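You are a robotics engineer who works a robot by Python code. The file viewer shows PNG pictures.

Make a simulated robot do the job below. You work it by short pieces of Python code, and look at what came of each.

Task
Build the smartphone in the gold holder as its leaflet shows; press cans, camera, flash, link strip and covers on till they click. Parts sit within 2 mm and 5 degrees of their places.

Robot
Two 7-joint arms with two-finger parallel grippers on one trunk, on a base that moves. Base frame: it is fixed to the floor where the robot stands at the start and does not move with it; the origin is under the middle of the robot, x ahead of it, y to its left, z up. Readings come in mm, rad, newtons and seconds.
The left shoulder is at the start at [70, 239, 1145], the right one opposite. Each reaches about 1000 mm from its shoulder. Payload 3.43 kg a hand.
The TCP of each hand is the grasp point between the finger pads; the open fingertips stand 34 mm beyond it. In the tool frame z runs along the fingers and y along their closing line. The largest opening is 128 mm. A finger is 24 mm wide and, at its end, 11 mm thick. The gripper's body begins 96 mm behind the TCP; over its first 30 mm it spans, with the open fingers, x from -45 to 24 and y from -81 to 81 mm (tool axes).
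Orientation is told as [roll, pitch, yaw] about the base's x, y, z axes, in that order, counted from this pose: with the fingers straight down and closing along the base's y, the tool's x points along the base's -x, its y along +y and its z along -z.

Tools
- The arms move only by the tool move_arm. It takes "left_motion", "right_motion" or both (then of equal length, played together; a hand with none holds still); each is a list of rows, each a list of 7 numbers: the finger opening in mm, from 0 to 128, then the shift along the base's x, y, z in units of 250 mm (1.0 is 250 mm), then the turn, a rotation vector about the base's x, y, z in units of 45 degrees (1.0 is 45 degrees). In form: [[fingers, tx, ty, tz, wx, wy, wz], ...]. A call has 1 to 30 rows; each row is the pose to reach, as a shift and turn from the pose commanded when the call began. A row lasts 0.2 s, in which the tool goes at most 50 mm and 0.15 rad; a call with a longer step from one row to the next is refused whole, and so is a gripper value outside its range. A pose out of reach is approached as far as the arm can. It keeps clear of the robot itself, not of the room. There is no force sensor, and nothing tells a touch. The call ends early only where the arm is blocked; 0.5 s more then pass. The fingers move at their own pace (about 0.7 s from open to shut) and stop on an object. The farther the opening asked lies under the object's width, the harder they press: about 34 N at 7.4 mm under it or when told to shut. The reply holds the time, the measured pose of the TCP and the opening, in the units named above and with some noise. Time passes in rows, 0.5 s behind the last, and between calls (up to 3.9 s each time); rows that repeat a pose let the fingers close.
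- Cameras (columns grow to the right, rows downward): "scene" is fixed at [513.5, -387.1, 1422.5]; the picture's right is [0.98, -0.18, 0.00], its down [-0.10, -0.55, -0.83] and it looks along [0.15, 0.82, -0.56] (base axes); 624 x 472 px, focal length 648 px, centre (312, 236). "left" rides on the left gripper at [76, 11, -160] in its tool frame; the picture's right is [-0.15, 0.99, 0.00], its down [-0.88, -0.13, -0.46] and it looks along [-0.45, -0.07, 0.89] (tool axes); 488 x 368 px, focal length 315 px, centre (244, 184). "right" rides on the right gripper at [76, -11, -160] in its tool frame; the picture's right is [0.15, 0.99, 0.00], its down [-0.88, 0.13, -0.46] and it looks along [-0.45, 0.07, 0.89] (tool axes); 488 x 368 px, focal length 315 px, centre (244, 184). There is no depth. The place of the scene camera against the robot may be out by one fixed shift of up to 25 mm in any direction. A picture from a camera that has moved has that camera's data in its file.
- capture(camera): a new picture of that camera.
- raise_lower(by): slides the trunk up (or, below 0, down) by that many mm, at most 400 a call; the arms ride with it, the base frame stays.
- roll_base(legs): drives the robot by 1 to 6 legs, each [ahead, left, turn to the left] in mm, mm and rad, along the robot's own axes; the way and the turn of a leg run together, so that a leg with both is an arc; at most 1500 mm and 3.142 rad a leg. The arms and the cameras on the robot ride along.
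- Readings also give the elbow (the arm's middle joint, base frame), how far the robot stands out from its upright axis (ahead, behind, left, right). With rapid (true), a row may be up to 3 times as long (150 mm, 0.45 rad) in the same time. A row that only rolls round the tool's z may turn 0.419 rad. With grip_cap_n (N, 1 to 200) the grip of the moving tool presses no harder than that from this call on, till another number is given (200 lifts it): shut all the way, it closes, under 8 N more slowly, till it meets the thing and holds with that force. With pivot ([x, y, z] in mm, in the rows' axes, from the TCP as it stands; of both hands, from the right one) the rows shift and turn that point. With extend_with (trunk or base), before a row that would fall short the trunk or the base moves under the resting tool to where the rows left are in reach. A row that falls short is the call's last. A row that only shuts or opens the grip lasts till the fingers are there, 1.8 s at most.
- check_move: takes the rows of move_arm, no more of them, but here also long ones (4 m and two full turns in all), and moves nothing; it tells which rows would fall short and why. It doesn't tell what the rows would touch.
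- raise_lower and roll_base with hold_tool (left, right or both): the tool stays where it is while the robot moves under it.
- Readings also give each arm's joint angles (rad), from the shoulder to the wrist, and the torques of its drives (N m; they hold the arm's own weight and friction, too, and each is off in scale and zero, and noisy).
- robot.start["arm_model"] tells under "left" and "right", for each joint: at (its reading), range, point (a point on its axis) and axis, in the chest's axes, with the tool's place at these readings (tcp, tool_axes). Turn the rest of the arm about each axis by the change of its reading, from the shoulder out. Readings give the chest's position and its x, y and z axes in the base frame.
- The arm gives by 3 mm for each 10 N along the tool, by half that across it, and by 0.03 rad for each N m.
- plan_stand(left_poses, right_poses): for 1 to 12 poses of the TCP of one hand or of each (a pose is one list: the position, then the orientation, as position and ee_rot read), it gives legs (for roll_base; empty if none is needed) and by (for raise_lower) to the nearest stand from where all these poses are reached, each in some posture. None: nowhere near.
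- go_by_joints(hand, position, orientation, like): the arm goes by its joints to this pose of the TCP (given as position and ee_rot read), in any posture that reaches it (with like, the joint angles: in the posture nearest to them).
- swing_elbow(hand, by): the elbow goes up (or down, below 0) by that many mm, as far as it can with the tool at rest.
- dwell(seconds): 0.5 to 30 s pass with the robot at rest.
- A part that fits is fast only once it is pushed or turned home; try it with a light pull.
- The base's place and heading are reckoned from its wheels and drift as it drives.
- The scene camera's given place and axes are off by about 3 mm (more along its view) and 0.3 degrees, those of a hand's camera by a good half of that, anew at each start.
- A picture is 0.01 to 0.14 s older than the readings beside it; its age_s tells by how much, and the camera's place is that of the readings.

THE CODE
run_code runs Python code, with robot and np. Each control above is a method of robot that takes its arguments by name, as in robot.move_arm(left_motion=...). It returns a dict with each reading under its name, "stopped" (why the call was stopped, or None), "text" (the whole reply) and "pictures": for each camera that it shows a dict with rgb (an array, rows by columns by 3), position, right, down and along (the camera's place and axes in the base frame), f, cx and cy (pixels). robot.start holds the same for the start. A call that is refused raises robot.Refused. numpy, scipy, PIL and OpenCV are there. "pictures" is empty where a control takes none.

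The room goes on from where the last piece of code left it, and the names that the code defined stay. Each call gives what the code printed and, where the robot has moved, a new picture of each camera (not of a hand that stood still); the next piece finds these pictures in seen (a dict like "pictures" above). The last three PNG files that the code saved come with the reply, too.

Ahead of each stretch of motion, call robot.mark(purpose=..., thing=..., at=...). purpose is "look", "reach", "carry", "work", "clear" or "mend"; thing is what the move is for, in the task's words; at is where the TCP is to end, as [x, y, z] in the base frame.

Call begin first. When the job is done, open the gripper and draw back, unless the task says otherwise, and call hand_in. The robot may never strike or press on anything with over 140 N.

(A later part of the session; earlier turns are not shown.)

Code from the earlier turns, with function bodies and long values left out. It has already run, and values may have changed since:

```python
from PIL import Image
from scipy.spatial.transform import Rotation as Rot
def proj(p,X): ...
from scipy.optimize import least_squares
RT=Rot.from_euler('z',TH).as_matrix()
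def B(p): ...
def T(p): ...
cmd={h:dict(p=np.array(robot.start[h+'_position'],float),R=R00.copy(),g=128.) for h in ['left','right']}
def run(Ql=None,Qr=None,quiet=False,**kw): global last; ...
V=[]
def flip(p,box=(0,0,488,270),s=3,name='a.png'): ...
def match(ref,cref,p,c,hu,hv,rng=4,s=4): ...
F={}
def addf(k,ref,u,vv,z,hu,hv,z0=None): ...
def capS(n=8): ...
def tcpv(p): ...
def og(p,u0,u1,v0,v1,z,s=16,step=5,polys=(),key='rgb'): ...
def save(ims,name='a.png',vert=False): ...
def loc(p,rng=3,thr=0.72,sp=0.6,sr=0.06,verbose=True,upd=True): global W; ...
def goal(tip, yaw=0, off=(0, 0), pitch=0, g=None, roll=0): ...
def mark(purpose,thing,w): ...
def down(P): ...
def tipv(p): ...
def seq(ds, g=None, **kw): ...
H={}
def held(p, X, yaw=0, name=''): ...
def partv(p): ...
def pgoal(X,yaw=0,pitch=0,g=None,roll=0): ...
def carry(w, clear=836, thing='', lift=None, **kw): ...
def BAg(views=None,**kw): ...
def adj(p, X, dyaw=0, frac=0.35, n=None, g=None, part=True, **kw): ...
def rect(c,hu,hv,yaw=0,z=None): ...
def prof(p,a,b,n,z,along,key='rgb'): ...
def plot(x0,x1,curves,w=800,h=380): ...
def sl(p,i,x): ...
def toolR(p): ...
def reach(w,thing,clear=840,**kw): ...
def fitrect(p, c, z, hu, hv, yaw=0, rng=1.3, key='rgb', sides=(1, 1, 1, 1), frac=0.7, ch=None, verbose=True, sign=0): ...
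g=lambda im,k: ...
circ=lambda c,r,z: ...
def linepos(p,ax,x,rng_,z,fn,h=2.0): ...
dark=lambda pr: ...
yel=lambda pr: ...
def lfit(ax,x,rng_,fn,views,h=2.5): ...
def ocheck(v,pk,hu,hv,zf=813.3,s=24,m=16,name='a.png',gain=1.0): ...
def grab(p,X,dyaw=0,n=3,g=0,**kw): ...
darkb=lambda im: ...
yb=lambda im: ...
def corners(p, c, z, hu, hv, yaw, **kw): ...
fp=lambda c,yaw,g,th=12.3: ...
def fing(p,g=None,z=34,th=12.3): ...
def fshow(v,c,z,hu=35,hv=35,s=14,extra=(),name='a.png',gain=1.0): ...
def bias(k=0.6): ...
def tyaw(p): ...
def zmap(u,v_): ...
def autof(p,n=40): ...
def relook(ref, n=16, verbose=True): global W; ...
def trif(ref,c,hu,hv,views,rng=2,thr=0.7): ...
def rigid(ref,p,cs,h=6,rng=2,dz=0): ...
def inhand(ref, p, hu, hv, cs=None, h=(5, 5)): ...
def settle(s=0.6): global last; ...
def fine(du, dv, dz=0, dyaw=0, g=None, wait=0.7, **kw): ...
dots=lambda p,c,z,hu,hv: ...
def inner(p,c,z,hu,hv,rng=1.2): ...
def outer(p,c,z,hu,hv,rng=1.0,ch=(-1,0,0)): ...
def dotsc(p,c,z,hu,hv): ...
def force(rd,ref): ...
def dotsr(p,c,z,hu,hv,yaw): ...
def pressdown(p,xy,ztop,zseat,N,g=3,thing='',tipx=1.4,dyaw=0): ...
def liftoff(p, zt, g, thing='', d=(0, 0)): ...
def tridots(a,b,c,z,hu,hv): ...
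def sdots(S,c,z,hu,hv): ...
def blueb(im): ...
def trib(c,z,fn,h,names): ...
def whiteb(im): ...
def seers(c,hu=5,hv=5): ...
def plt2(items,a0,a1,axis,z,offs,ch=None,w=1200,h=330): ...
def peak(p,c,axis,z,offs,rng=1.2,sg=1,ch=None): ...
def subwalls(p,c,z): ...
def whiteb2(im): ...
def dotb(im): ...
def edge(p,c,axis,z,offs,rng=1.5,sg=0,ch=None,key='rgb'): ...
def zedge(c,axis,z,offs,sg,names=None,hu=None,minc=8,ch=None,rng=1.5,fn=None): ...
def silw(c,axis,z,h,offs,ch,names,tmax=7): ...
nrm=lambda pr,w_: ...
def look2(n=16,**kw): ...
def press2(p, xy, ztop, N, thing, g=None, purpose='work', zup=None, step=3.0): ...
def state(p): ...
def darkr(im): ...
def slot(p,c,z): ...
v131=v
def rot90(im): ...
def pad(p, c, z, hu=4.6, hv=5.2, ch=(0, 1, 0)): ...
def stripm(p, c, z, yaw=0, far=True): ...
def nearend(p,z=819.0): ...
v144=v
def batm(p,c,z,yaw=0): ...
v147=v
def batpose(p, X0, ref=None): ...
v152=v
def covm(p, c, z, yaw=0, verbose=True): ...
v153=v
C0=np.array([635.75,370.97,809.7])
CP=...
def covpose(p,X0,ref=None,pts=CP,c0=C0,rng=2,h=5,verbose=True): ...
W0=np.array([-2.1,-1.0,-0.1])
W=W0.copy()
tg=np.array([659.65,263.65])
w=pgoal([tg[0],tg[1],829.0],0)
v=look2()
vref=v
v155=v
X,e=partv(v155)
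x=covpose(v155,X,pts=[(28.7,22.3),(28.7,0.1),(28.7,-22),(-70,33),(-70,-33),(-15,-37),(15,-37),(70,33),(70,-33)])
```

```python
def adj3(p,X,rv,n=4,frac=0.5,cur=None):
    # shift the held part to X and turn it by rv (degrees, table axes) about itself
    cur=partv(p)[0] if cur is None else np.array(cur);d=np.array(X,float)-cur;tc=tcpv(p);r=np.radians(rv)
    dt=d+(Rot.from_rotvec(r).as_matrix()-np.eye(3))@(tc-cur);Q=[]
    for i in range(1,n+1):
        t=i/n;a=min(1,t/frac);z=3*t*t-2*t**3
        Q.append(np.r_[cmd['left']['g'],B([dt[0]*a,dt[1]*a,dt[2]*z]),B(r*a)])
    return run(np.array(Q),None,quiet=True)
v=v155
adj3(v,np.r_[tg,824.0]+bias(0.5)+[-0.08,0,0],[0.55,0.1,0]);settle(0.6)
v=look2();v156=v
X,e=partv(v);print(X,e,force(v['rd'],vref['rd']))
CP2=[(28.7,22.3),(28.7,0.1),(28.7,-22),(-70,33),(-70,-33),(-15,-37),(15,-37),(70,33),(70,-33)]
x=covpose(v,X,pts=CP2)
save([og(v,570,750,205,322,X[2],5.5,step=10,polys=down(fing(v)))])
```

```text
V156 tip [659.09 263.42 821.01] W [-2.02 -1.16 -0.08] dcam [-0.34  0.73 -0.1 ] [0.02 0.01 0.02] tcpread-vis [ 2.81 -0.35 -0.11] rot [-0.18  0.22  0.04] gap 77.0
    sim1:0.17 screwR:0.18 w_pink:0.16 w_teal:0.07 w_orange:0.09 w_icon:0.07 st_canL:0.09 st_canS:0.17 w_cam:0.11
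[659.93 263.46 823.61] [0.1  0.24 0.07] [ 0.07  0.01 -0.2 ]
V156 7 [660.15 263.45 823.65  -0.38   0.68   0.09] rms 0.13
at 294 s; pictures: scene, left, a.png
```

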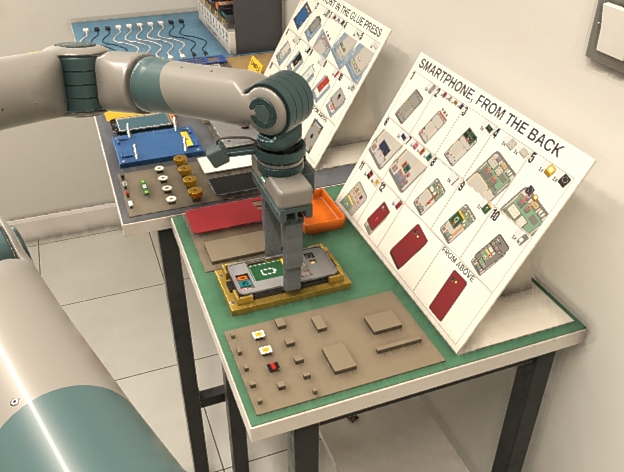

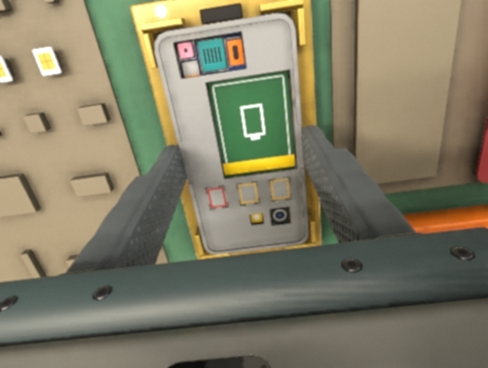

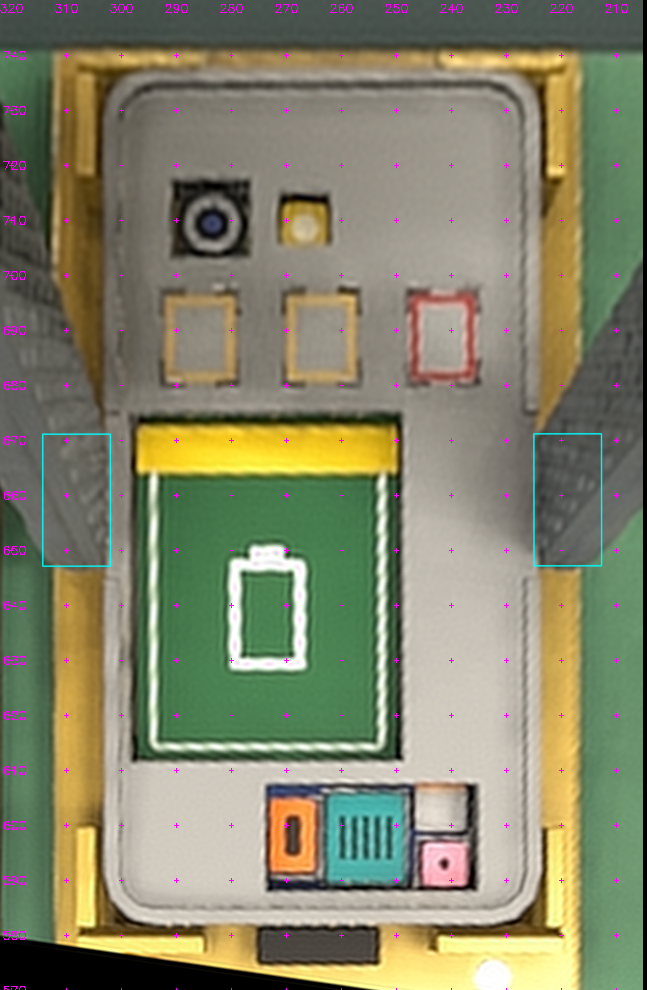

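```python
seq([[-0.3,0.15,-0.5],[-0.3,0.15,-1.8],[-0.3,0.15,-3.3]]);settle(0.6)
v=look2();v157=v
X,e=partv(v);print(X,e,force(v['rd'],vref['rd']))
x=covpose(v,X,pts=CP2)
save([og(v,570,750,205,322,X[2],5.5,step=10,polys=down(fing(v)))])
```

```text
V157 tip [658.64 263.62 817.98] W [-2.26 -1.07  0.19] dcam [-1.05  1.36 -1.34] [ 0.02  0.03 -0.  ] tcpread-vis [2.08 0.25 0.12] rot [-0.23  0.07  0.06] gap 77.0
    sim1:0.15 screwR:0.24 w_pink:0.14 w_teal:0.02 w_orange:0.14 w_icon:0.12 st_canL:0.10 st_canS:0.18 w_cam:0.13
[659.48 263.67 820.58] [0.04 0.09 0.09] [ 0.04 -0.06 -0.47]
V157 7 [659.74 263.63 820.67  -0.55   0.64   0.08] rms 0.16
at 296 s; pictures: scene, left, a.png
```

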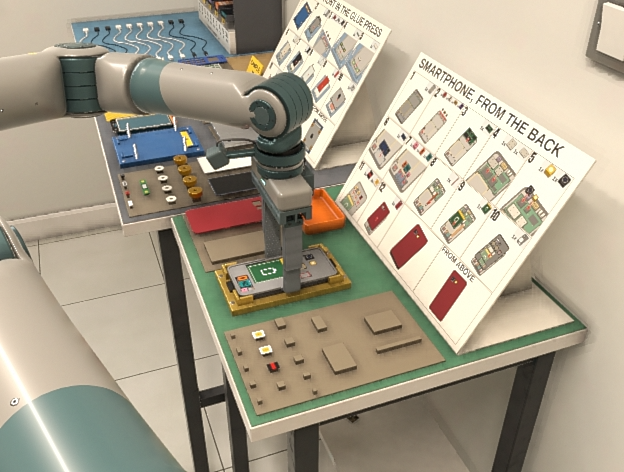

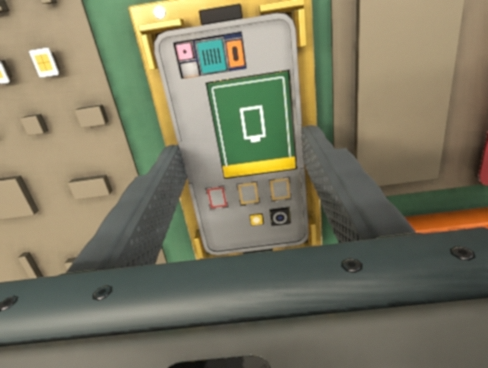

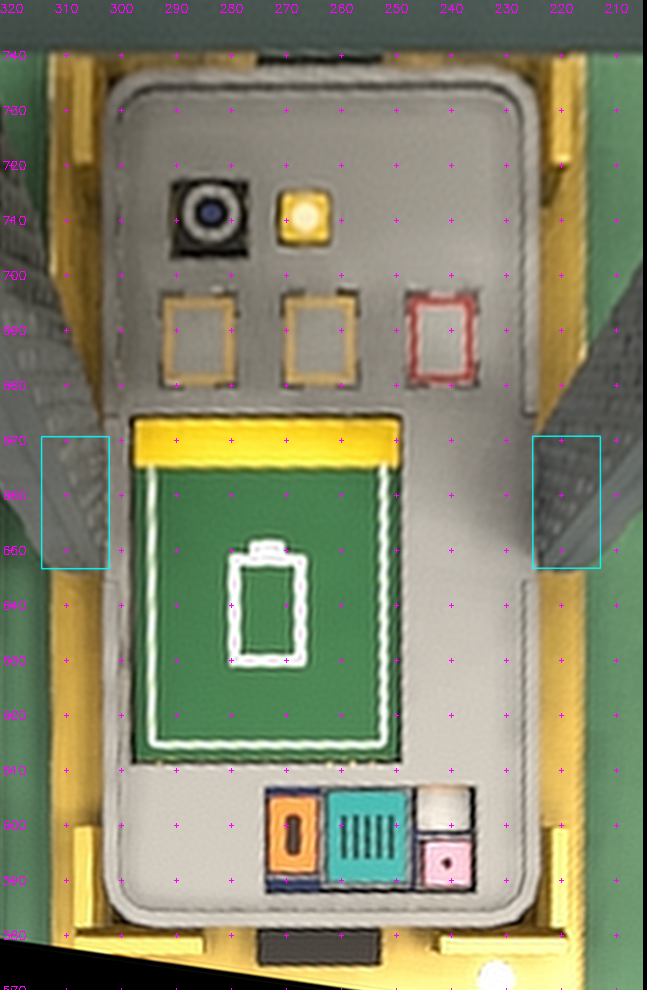

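```python
seq([[0,0,0,83]]);settle(0.5)
v=look2();v158=v
x=covpose(v,(659.6,263.65,820.2),pts=CP2)
Sa=capS(30)
def pockets(p,z,c=(659.6,263.65)):
    r=[]
    for b in (22.3,0.1,-22):
        q=match(v153,C0+[28.7,b,0],p,np.array([c[0]+28.7,c[1]+b,z]),8,7,2.5);r.append(None if q is None else (q[2][:2]).round(2).tolist())
    print(p['name'],r)
pockets(v,820.2)
save([og(v,570,750,205,322,820.2,5.5,step=10,polys=down(fing(v))),og(Sa,570,750,205,322,820.2,5.5,step=10)])
```

```text
V158 tip [658.21 263.76 817.32] W [-2.6  -1.12 -0.47] dcam [-0.25  1.64  0.36] [0.02 0.   0.05] tcpread-vis [ 1.19  1.86 -0.32] rot [0.08 0.22 0.05] gap 82.3
    sim1:0.25 screwR:0.20 w_pink:0.07 w_teal:0.08 w_orange:0.12 w_icon:0.07 st_canL:0.05 st_canS:0.08 w_cam:0.15
V158 8 [659.73 263.65 820.08   0.08   0.27   0.08] rms 0.13
V158 [[-0.09, 0.05], [-0.1, 0.02], [-0.05, 0.09]]
at 297 s; pictures: scene, left, a.png
```

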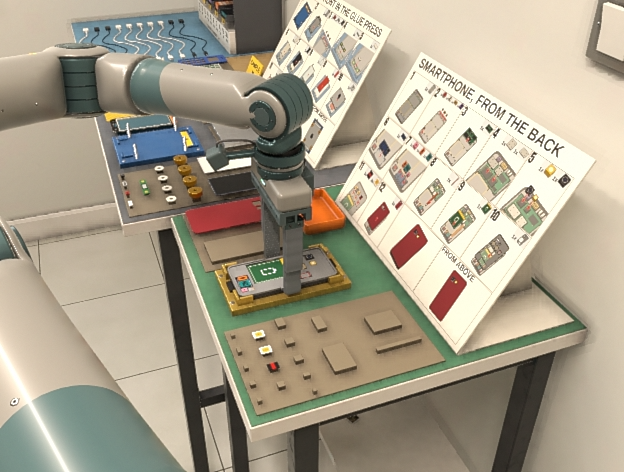

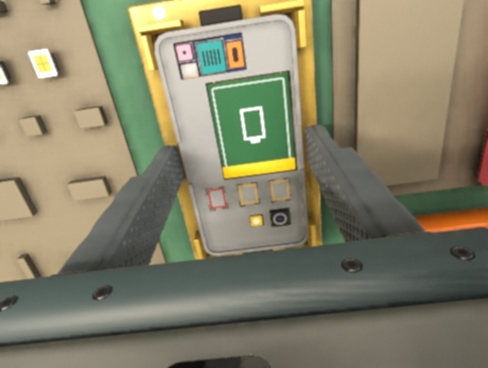

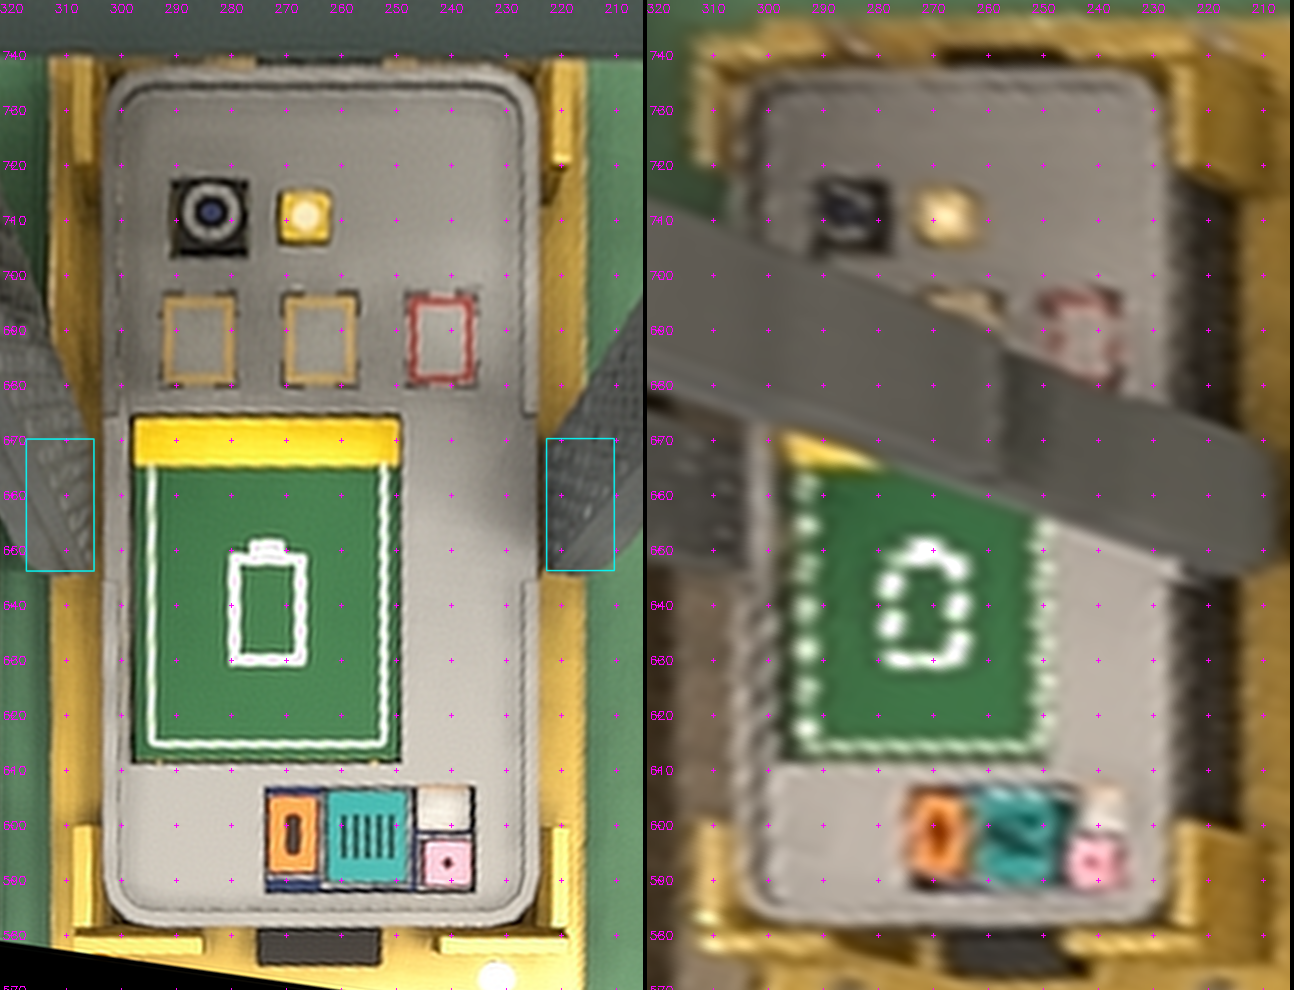

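```python
free=v158['rd'];Hm=dict(H);H.clear()
b=bias(0.5)
pressdown(v158,(659.5+b[0],263.7+b[1]),820.3,818.2,39,g=70.5,thing='mid cover')
W=W+[0,0,19]
v=look2();v159=v
print(force(v['rd'],free))
x=covpose(v,(659.6,263.65,818.8),pts=CP2);pockets(v,820.2);pockets(v,818.8)
Sb=capS(30)
save([og(v,570,750,205,322,818.8,5.5,step=10,polys=down(fing(v))),og(Sb,570,750,205,322,820.2,5.5,step=10)])
```

```text
V159 tip [659.46 263.2  819.53] W [-2.55 -1.28 18.49] dcam [-1.37  1.57  0.21] [-0.    0.01  0.01] tcpread-vis [ 2.55 -0.55  0.27] rot [-0.39 -0.07  0.01] gap 70.4
    sim1:0.18 w_pink:0.08 w_teal:0.10 w_orange:0.07 w_icon:0.03 st_canL:0.04 st_canS:0.15 w_cam:0.09
[-5.79  2.98 39.04]
V159 7 [659.92 263.53 819.06  -0.2    0.36   0.16] rms 0.15
V159 [[-0.56, -0.11], [-0.52, -0.01], [-0.4, 0.2]]
V159 [[0.19, -0.03], [0.22, -0.1], [0.35, -0.05]]
at 301 s; pictures: scene, left, a.png
```

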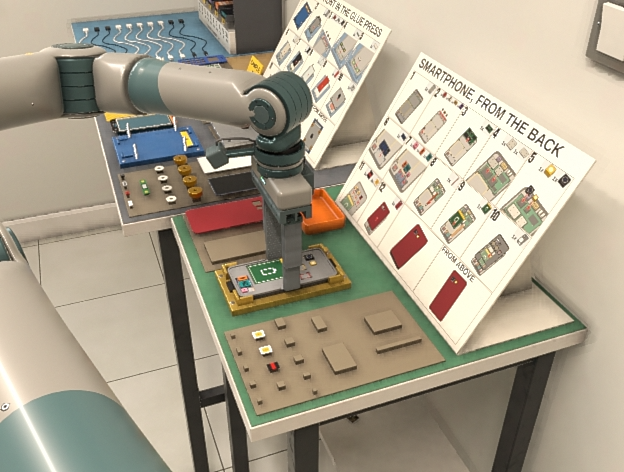

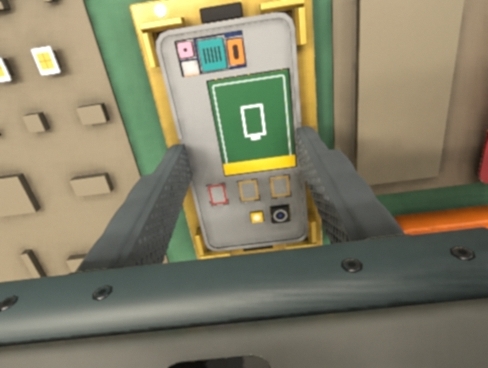

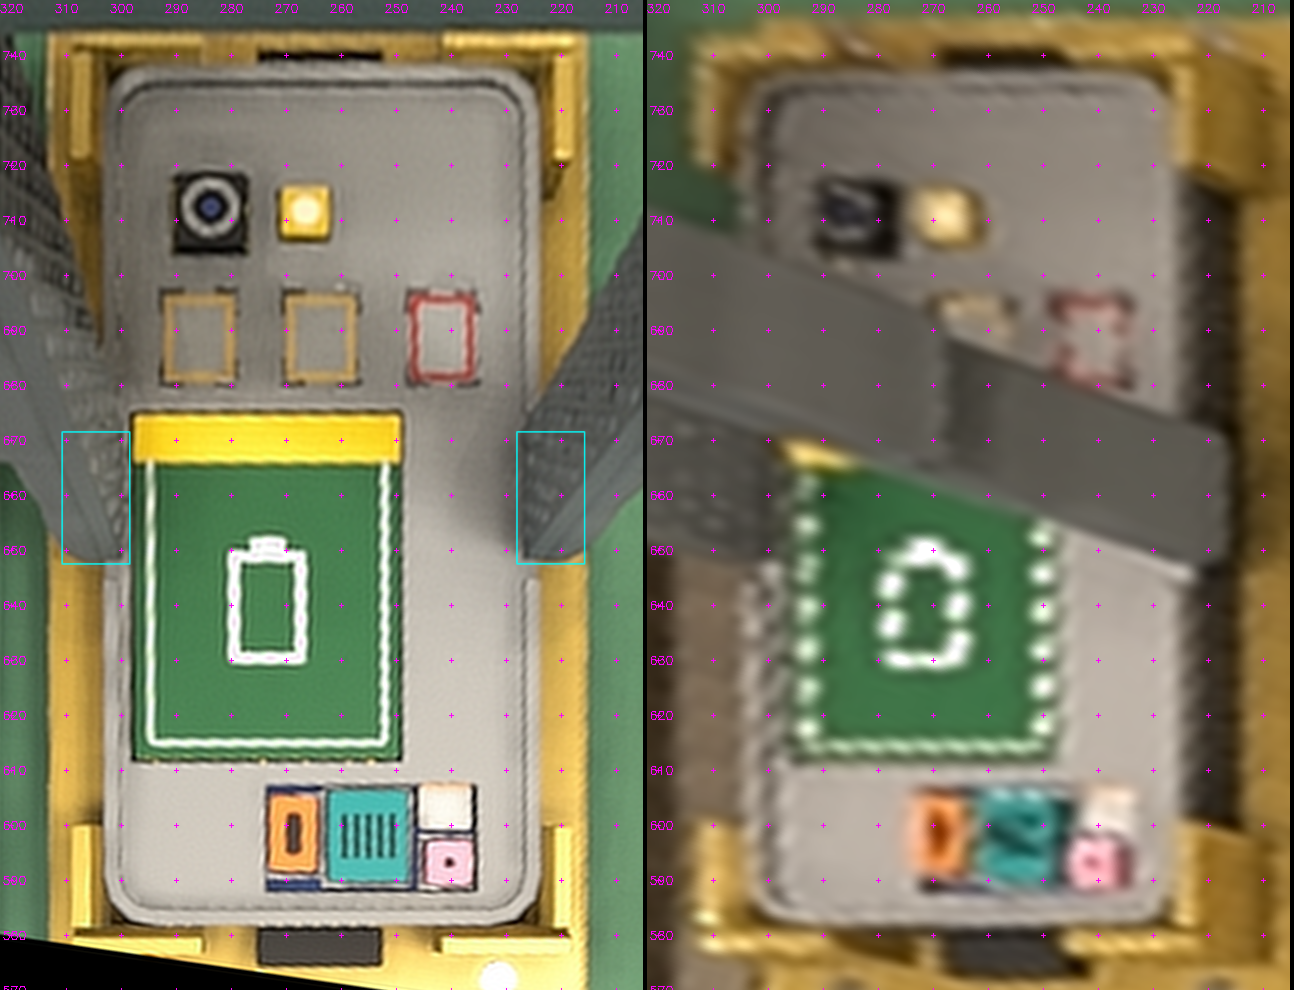

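```python
liftoff(v,826,70.5,'mid cover')
v=look2();v160=v
x=covpose(v,(659.6,263.65,818.9),pts=CP2);pockets(v,820.2);pockets(v,818.9)
Sc=capS(30)
def sshift(S1,S2_,pts):
    for nm,cc,hu,hv in pts:
        q=match(dict(S1,kind='S'),np.array(cc,float),dict(S2_,kind='S'),np.array(cc,float),hu,hv,3);print(nm,q and (round(q[1],2),q[2][:2].round(2).tolist()),end='; ')
    print()
SP=[('nearL rim',(606,302,822),7,4),('nearR rim',(622,229,821),12,4),('nearEnd',(584,268,822),3,8),('farL',(728,297,822),5,5),('farR',(706,230,821),7,4),('farEnd',(733,262,822),3,12),('sd',(693,242,820),5,8)]
sshift(Sa,Sb,SP);sshift(Sa,Sc,SP)
save([og(S_,570,750,205,322,820.2,4.5,step=10) for S_ in (Sa,Sb,Sc)])
```

```text
V160 tip [659.66 263.45 825.92] W [-2.23 -1.27 -0.18] dcam [-1.22 -0.31  0.65] [-0.01  0.02  0.01] tcpread-vis [1.29 0.42 0.68] rot [0.02 0.14 0.07] gap 70.8
    sim1:0.16 w_pink:0.08 w_teal:0.03 w_orange:0.07 w_icon:0.11 st_canL:0.09 st_canS:0.16 w_cam:0.14
V160 7 [659.91 263.46 819.06  -0.14   0.26   0.1 ] rms 0.13
V160 [[-0.48, -0.16], [-0.47, -0.08], [-0.34, 0.1]]
V160 [[0.18, -0.09], [0.2, -0.15], [0.32, -0.11]]
nearL rim (0.91, [-2.04, -1.93]); nearR rim (0.98, [-1.58, -1.89]); nearEnd (0.96, [-0.23, -0.14]); farL (0.91, [-0.51, -2.18]); farR (0.97, [-2.38, -1.86]); farEnd None; sd (0.87, [-0.57, -2.21]); 
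nearL rim (0.87, [-2.28, -1.81]); nearR rim (0.98, [-2.1, -1.73]); nearEnd (0.95, [-0.2, -0.11]); farL (0.9, [-0.71, -1.99]); farR None; farEnd (0.89, [-0.53, 2.77]); sd (0.81, [-0.92, -2.36]);
at 303 s; pictures: scene, left, a.png
```

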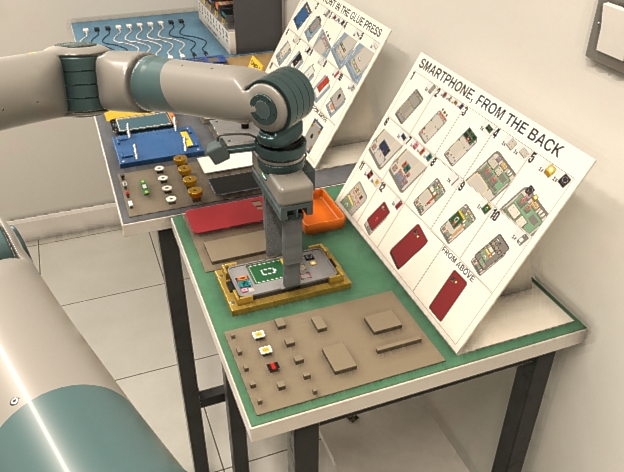

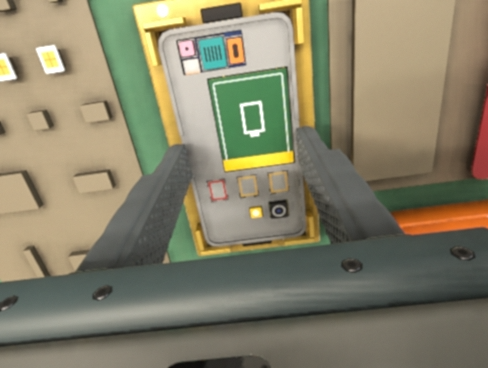

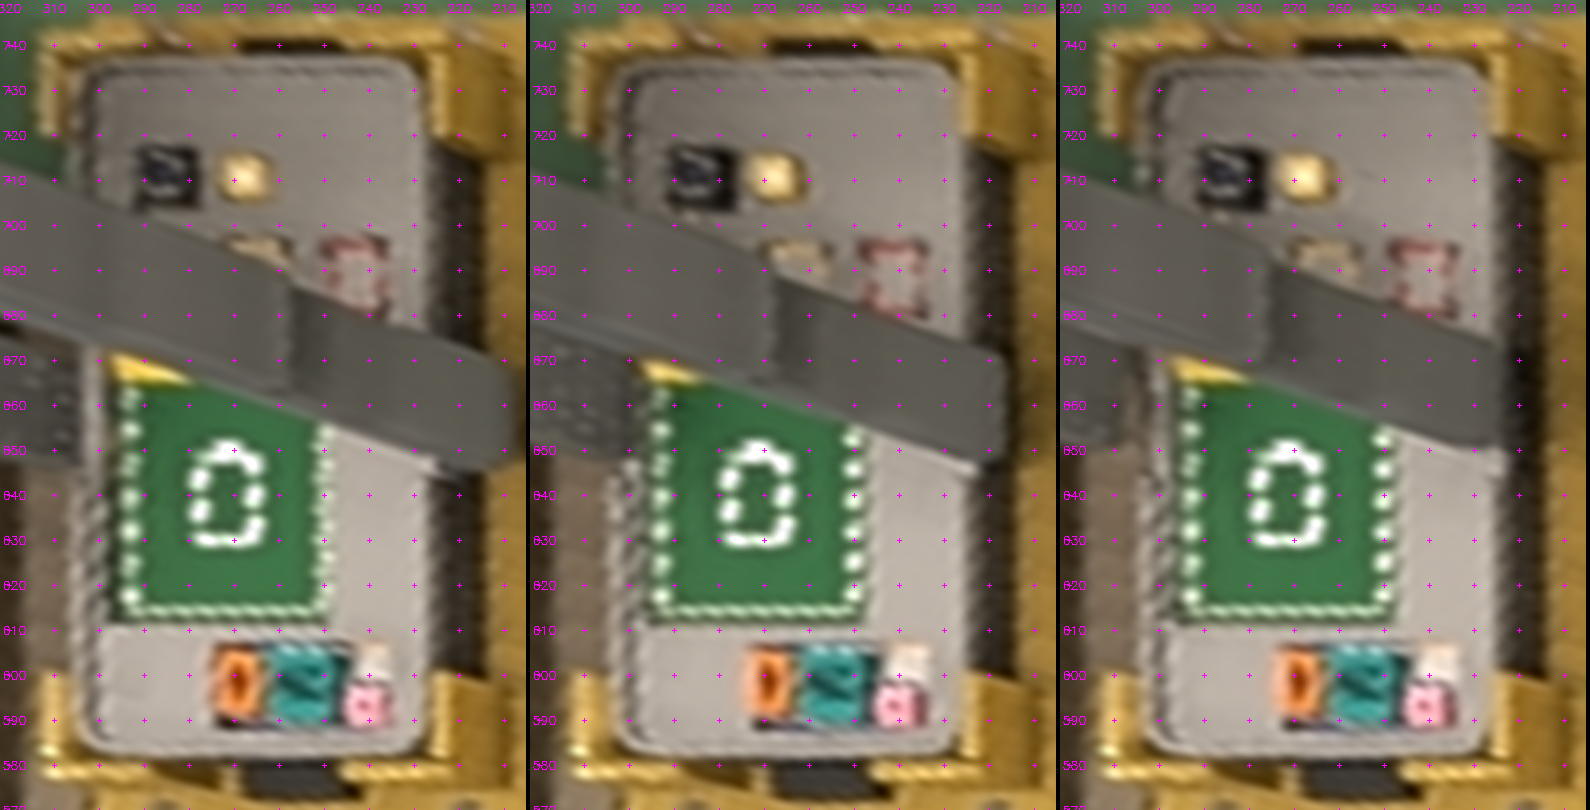

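```python
vv={p['name']:p for p in V if p is not None and 'name' in p and p.get('kind')!='S'}
ZC=818.9
def pock(p,c,z,hu,hv,ch):
    r=[peak(p,(c[0]+s_*hu,c[1]),'U',z,np.linspace(-2.5,2.5,5),1.4,ch=ch) for s_ in(1,-1)]+[peak(p,(c[0],c[1]+s_*hv),'V',z,np.linspace(-3,3,5),1.4,ch=ch) for s_ in(1,-1)]
    print(p['name'],np.round(r,2),'c %.2f %.2f'%((r[0]+r[1])/2,(r[2]+r[3])/2));return np.array([(r[0]+r[1])/2,(r[2]+r[3])/2])
PKS={}
for nm,c,hu,hv,ch in (('simL',(688.5,285.8),7.4,5.8,(1,0,-1)),('simM',(688.5,263.6),7.4,5.8,(1,0,-1)),('sd',(688.5,241.6),7.2,5.1,(1,-1,0))):
    pock(v153,np.array(c)+[-23.9,107.4],809.7,hu,hv,ch);pock(v159,c,ZC,hu,hv,ch);PKS[nm]=pock(v160,c,ZC,hu,hv,ch)
for nm,c,hu,hv in (('sim1',(587.7,153.9),7.6,6.1),('sim2',(587.7,121.6),7.6,6.1),('sd',(587.9,89.8),7.5,5.5)):
    for k in ('V76','V119','V131','V99'): fitrect(vv[k],c,809.8,hu,hv)
save([og(vv['V131'],574,602,78,166,809.8,14),og(v160,674,702,220,308,ZC,14)],vert=True)
```

```text
V153 [671.39 657.37 398.62 387.59] c 664.38 393.11
V159 [695.39 681.39 291.23 280.2 ] c 688.39 285.72
V160 [695.39 681.4  291.18 280.13] c 688.40 285.65
V153 [671.4  657.33 376.55 365.54] c 664.36 371.05
V159 [695.4  681.41 269.15 258.16] c 688.41 263.65
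V160 [695.43 681.41 269.09 258.1 ] c 688.42 263.60
V153 [671.36 657.31 354.   343.97] c 664.34 348.98
V159 [695.45 681.44 246.6  236.58] c 688.45 241.59
V160 [695.51 681.43 246.55 236.52] c 688.47 241.53
   V76 edges [7.78 8.12 6.21 6.69] centre [587.53 153.66] size 15.899479 12.896482
   V119 edges [7.69 8.09 6.03 6.99] centre [587.5  153.42] size 15.784339 13.016836
   V131 edges [7.65 8.14 5.94 6.77] centre [587.46 153.49] size 15.788793 12.705454
   V99 edges [8.14 8.   6.09 6.89] centre [587.77 153.5 ] size 16.140896 12.973476
   V76 edges [7.73 8.08 6.53 6.36] centre [587.53 121.69] size 15.816009 12.890222
   V119 edges [7.73 8.04 6.33 6.59] centre [587.55 121.47] size 15.7612705 12.923176
   V131 edges [7.65 8.13 6.31 6.42] centre [587.46 121.55] size 15.780623 12.723443
   V99 edges [8.15 7.96 6.31 6.61] centre [587.79 121.45] size 16.110271 12.911329
   V76 edges [6.83 7.81 5.68 4.93] centre [587.41  90.18] size 14.643585 10.601756
   V119 edges [6.93 7.73 5.31 5.17] centre [587.5   89.87] size 14.662104 10.480955
   V131 edges [6.91 7.8  5.75 5.05] centre [587.45  90.15] size 14.712364 10.799564
   V99 edges [7.22 7.56 5.84 5.53] centre [587.73  89.95] size 14.775999 11.366928
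at 303 s; pictures: a.png
```

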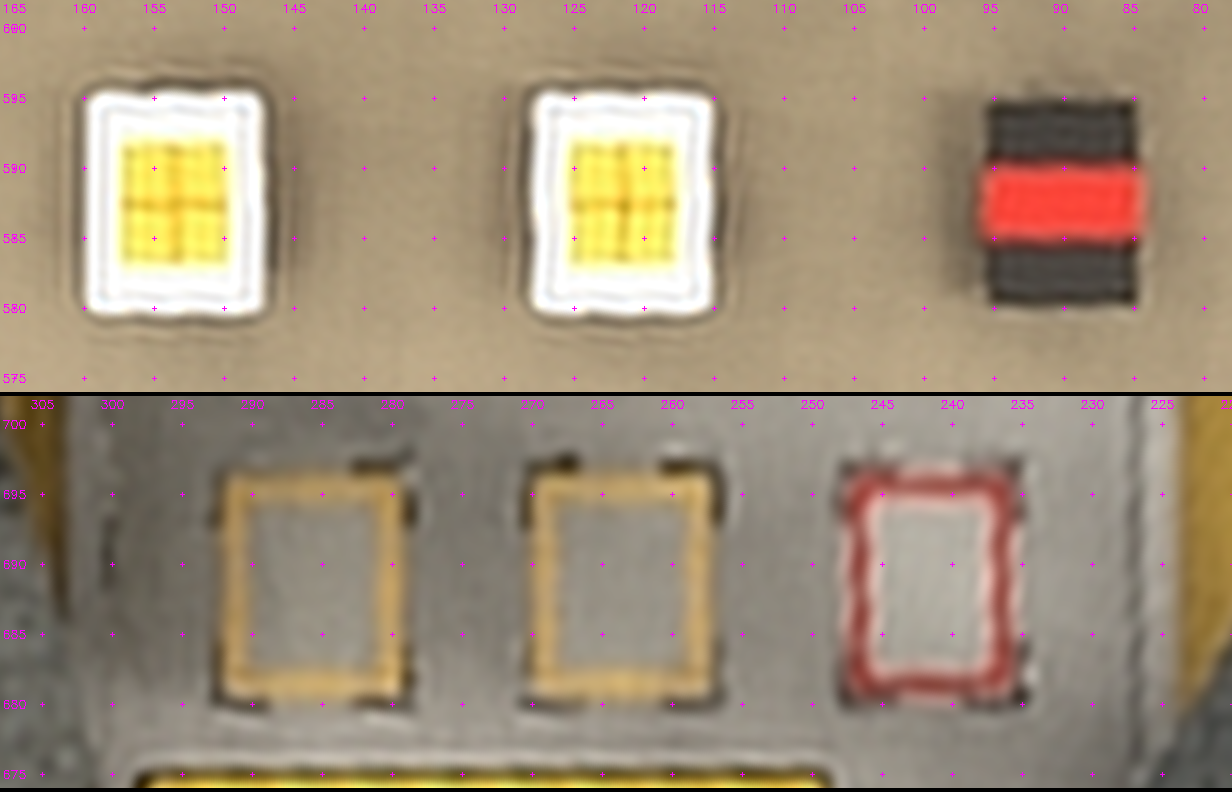

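```python
addf('c_simL',v160,688.4,285.67,ZC,9,8);addf('c_simM',v160,688.42,263.62,ZC,9,8);addf('c_sd',v160,688.47,241.56,ZC,9,7)
addf('c_flash',v160,710.5,266.55,820.6,3.2,3.2)
W0=np.array([-2.8,-1.3,-0.3]);W=W0.copy()
w=goal([587.65,90.0,815.5],0,g=17)
Q=carry(w,840);mark('reach','memory card',w);run(Q,quiet=True,grip_cap_n=200);settle(0.7)
F['sd']['alive']=False
v=look2();v161=v;vpre=v
def redb(im): return np.clip(im[...,0].astype(float)-im[...,1].astype(float)-25,0,None)
def sdm(p,c,z):
    u=[edge(p,(c[0]+s_*2.7,c[1]),'U',z,np.linspace(-2.5,2.5,5),1.6,-s_,(1,0,0))[0] for s_ in(1,-1)]
    e=[edge(p,(c[0]+s_*7.3,c[1]),'U',z,np.linspace(-2.5,2.5,5),1.4,s_,(0,1,0))[0] for s_ in(1,-1)]
    w_=[edge(p,(c[0]+a,c[1]+s_*5.4),'V',z,np.linspace(-1,1,3),1.3,s_,(0,1,0))[0] for a in (5,-5) for s_ in(1,-1)]
    print(p['name'],'band %.2f (%.2f)'%(np.mean(u),u[0]-u[1]),'ends',np.round(e,2),'sides',np.round(w_,2),'V %.2f'%np.mean(w_));return np.array([np.mean(u),np.mean(w_),z])
sdm(v,(587.65,90),809.8);sdm(v131,(587.65,90),809.8)
fshow(v,(587.65,90),809.8,20,27,16)
```

```text
V161 tip [587.75  88.18 816.47] W [-2.71 -3.15  0.67] dcam [ 0.39 -1.09  0.25] [-0.02 -0.    0.07] tcpread-vis [ 2.92 -0.52  1.33] rot [ 0.04 -0.02  0.07] gap 17.1
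    sim1:0.14 matNL:0.15 matNR:0.27 ped_ear:0.05
V161 band 587.45 (5.33) ends [594.68 580.01] sides [95.48 84.64 96.06 84.55] V 90.18
V131 band 587.48 (5.16) ends [594.82 580.06] sides [95.52 84.76 95.57 84.75] V 90.15
at 306 s; pictures: scene, left, a.png
```

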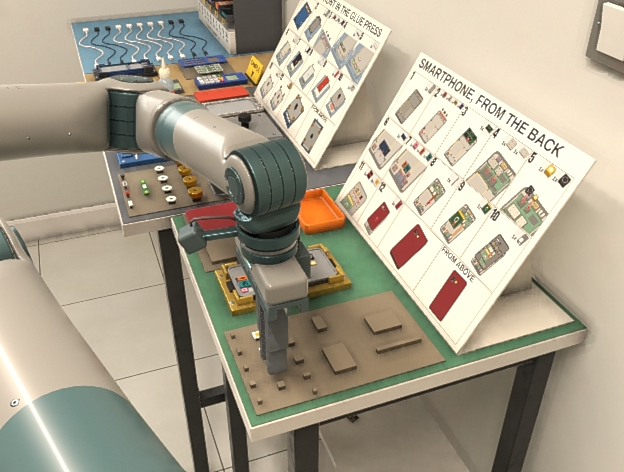

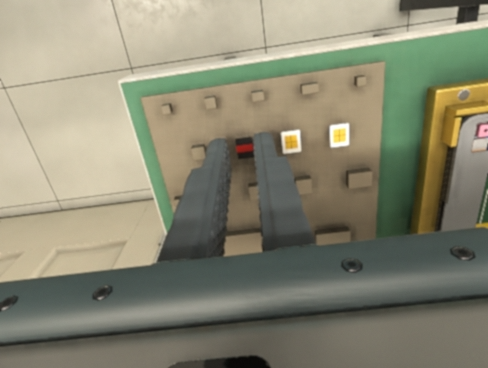

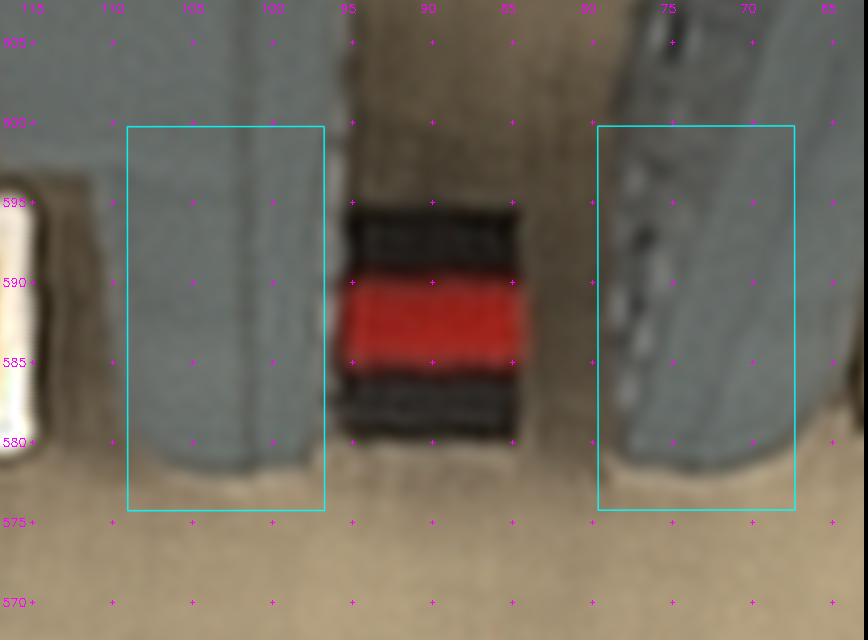

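```python
W0=np.array([-2.75,-1.9,-0.1])
X=np.array([587.55,90.1,808.9])+bias(0.55)
robot.mark(purpose='reach',thing='memory card',at=B(X+[0,0,34]).tolist())
r=grab(v,X,0,4,grip_cap_n=8);settle(0.8)
v=relook(v161);v162=v
c=sdm(v,(587.55,90.1),809.8)
save([np.clip(og(p,575,601,77,103,809.8,22)*1.5,0,255).astype(np.uint8) for p in (v161,v162)])
```

```text
V162 tip [588.09  85.88 811.07] W [-2.16 -6.13  2.42] n 20 med err 0.14 gap 0.5 torq [21.53, 7.28, 8.09, 1.35, -0.63, -2.45, -0.05]
code151:6: RuntimeWarning: invalid value encountered in scalar divide
  w_=np.clip(g-0.6*g.max(),0,None);return a@e+(w_*x).sum()/w_.sum(),g.max()*20
V162 band 587.86 (7.84) ends [594.33 581.48] sides [  nan 85.69 95.31 84.38] V nan
at 309 s; pictures: scene, left, a.png
```

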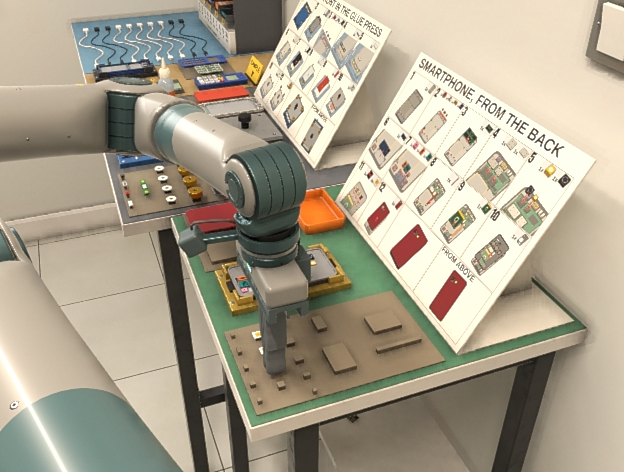

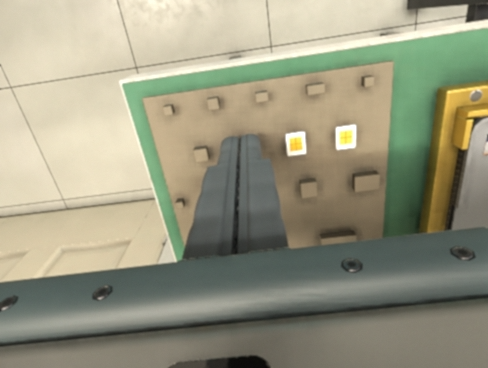

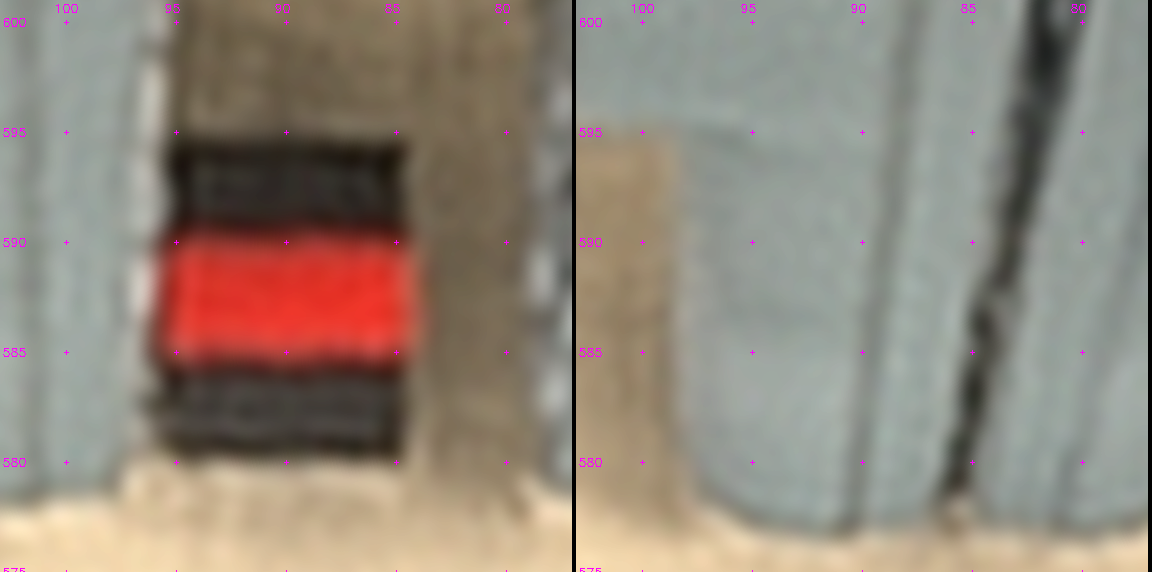

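```python
print(force(v['rd'],v161['rd']),np.degrees(T(Rot.from_matrix(toolR(v)@v['cmd']['R'].T).as_rotvec())))
S=capS(24)
Image.fromarray(S['rgb']).crop((240,330,320,400)).resize((1120,980),Image.LANCZOS).save('b.png')
flip(v,(170,90,330,220),7)
```

```text
[-0.13 -8.78  3.9 ] [-0.88  0.04 -0.08]
at 309 s; pictures: b.png, a.png
```

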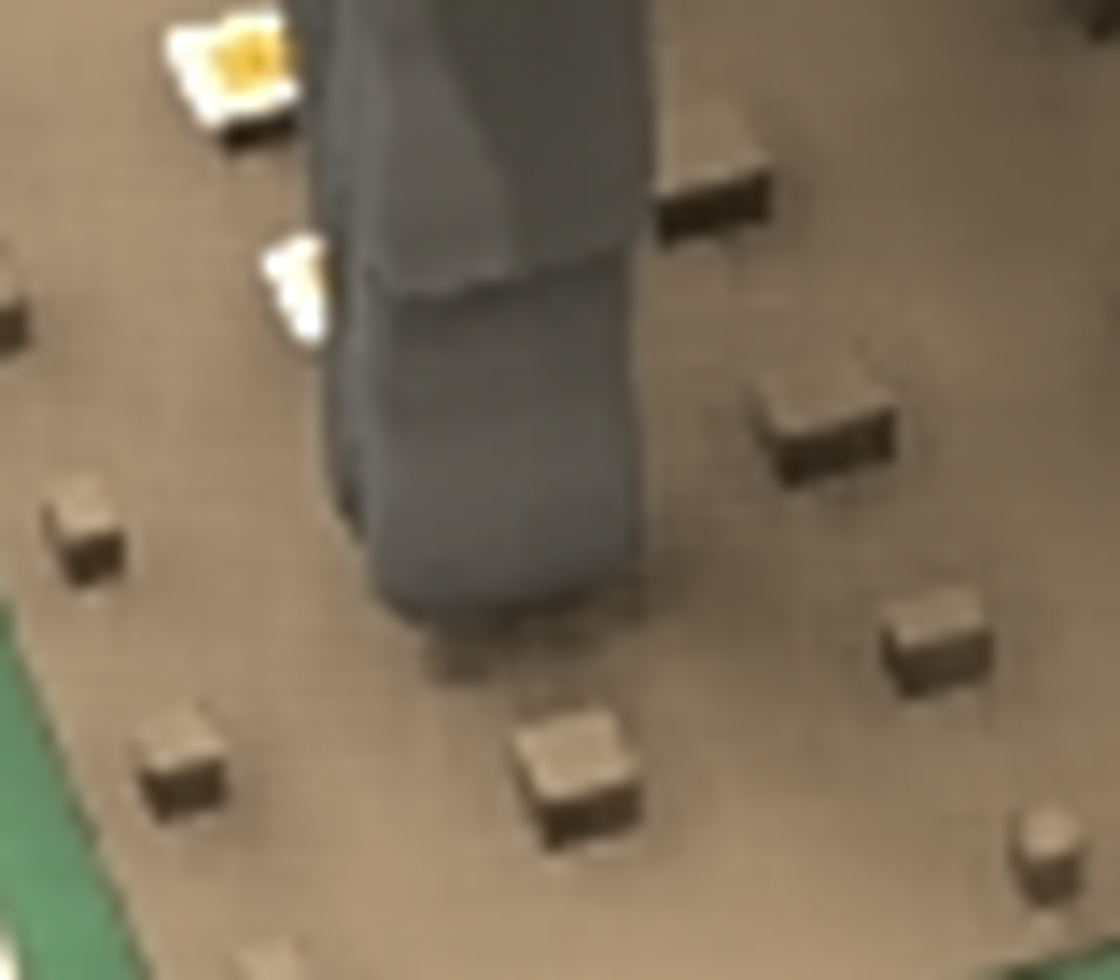

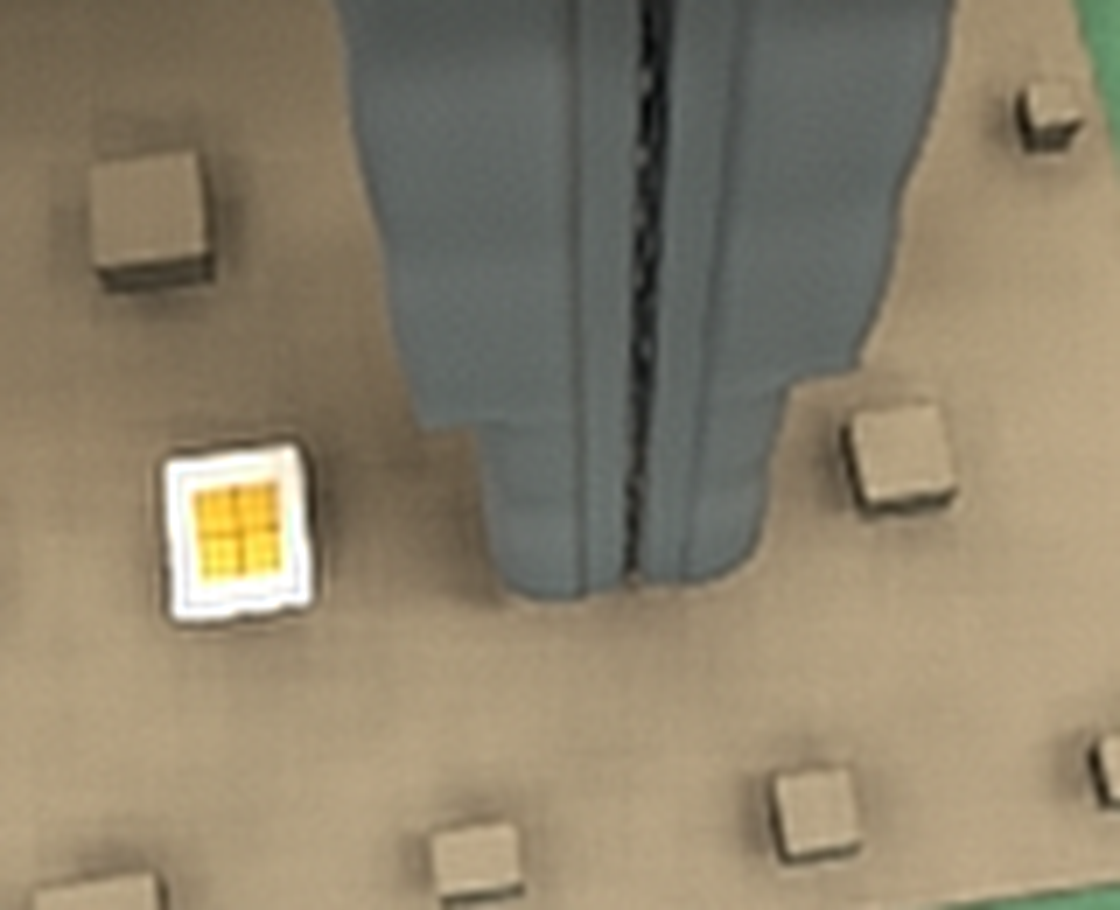

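```python
robot.mark(purpose='mend',thing='memory card',at=B(tcpv(v)+[0,-1,16]).tolist())
seq([[0.3,-2.5,0.8],[0.5,-4.8,2.0],[0.5,-5.2,4.5],[0.5,-5.2,10],[0.5,-5.2,16],[0.5,-5.2,19]]);settle(0.6)
W=W0.copy()
v=look2();v163=v
S=capS(24)
Image.fromarray(S['rgb']).crop((240,325,320,395)).resize((1120,980),Image.LANCZOS).save('b.png')
flip(v,(170,90,330,220),7)
```

```text
V163 tip [588.26  85.51 827.25] W [-2.45 -1.71 -0.4 ] dcam [-1.13  1.01 -0.77] [-0.02  0.02  0.  ] tcpread-vis [2.09 1.74 1.45] rot [-0.21  0.09  0.06] gap 0.5
    sim1:0.18 sim2:0.16 matNL:0.21 matNR:0.12 ped_ear:0.17 w_pink:0.34
at 311 s; pictures: scene, left, b.png, a.png
```

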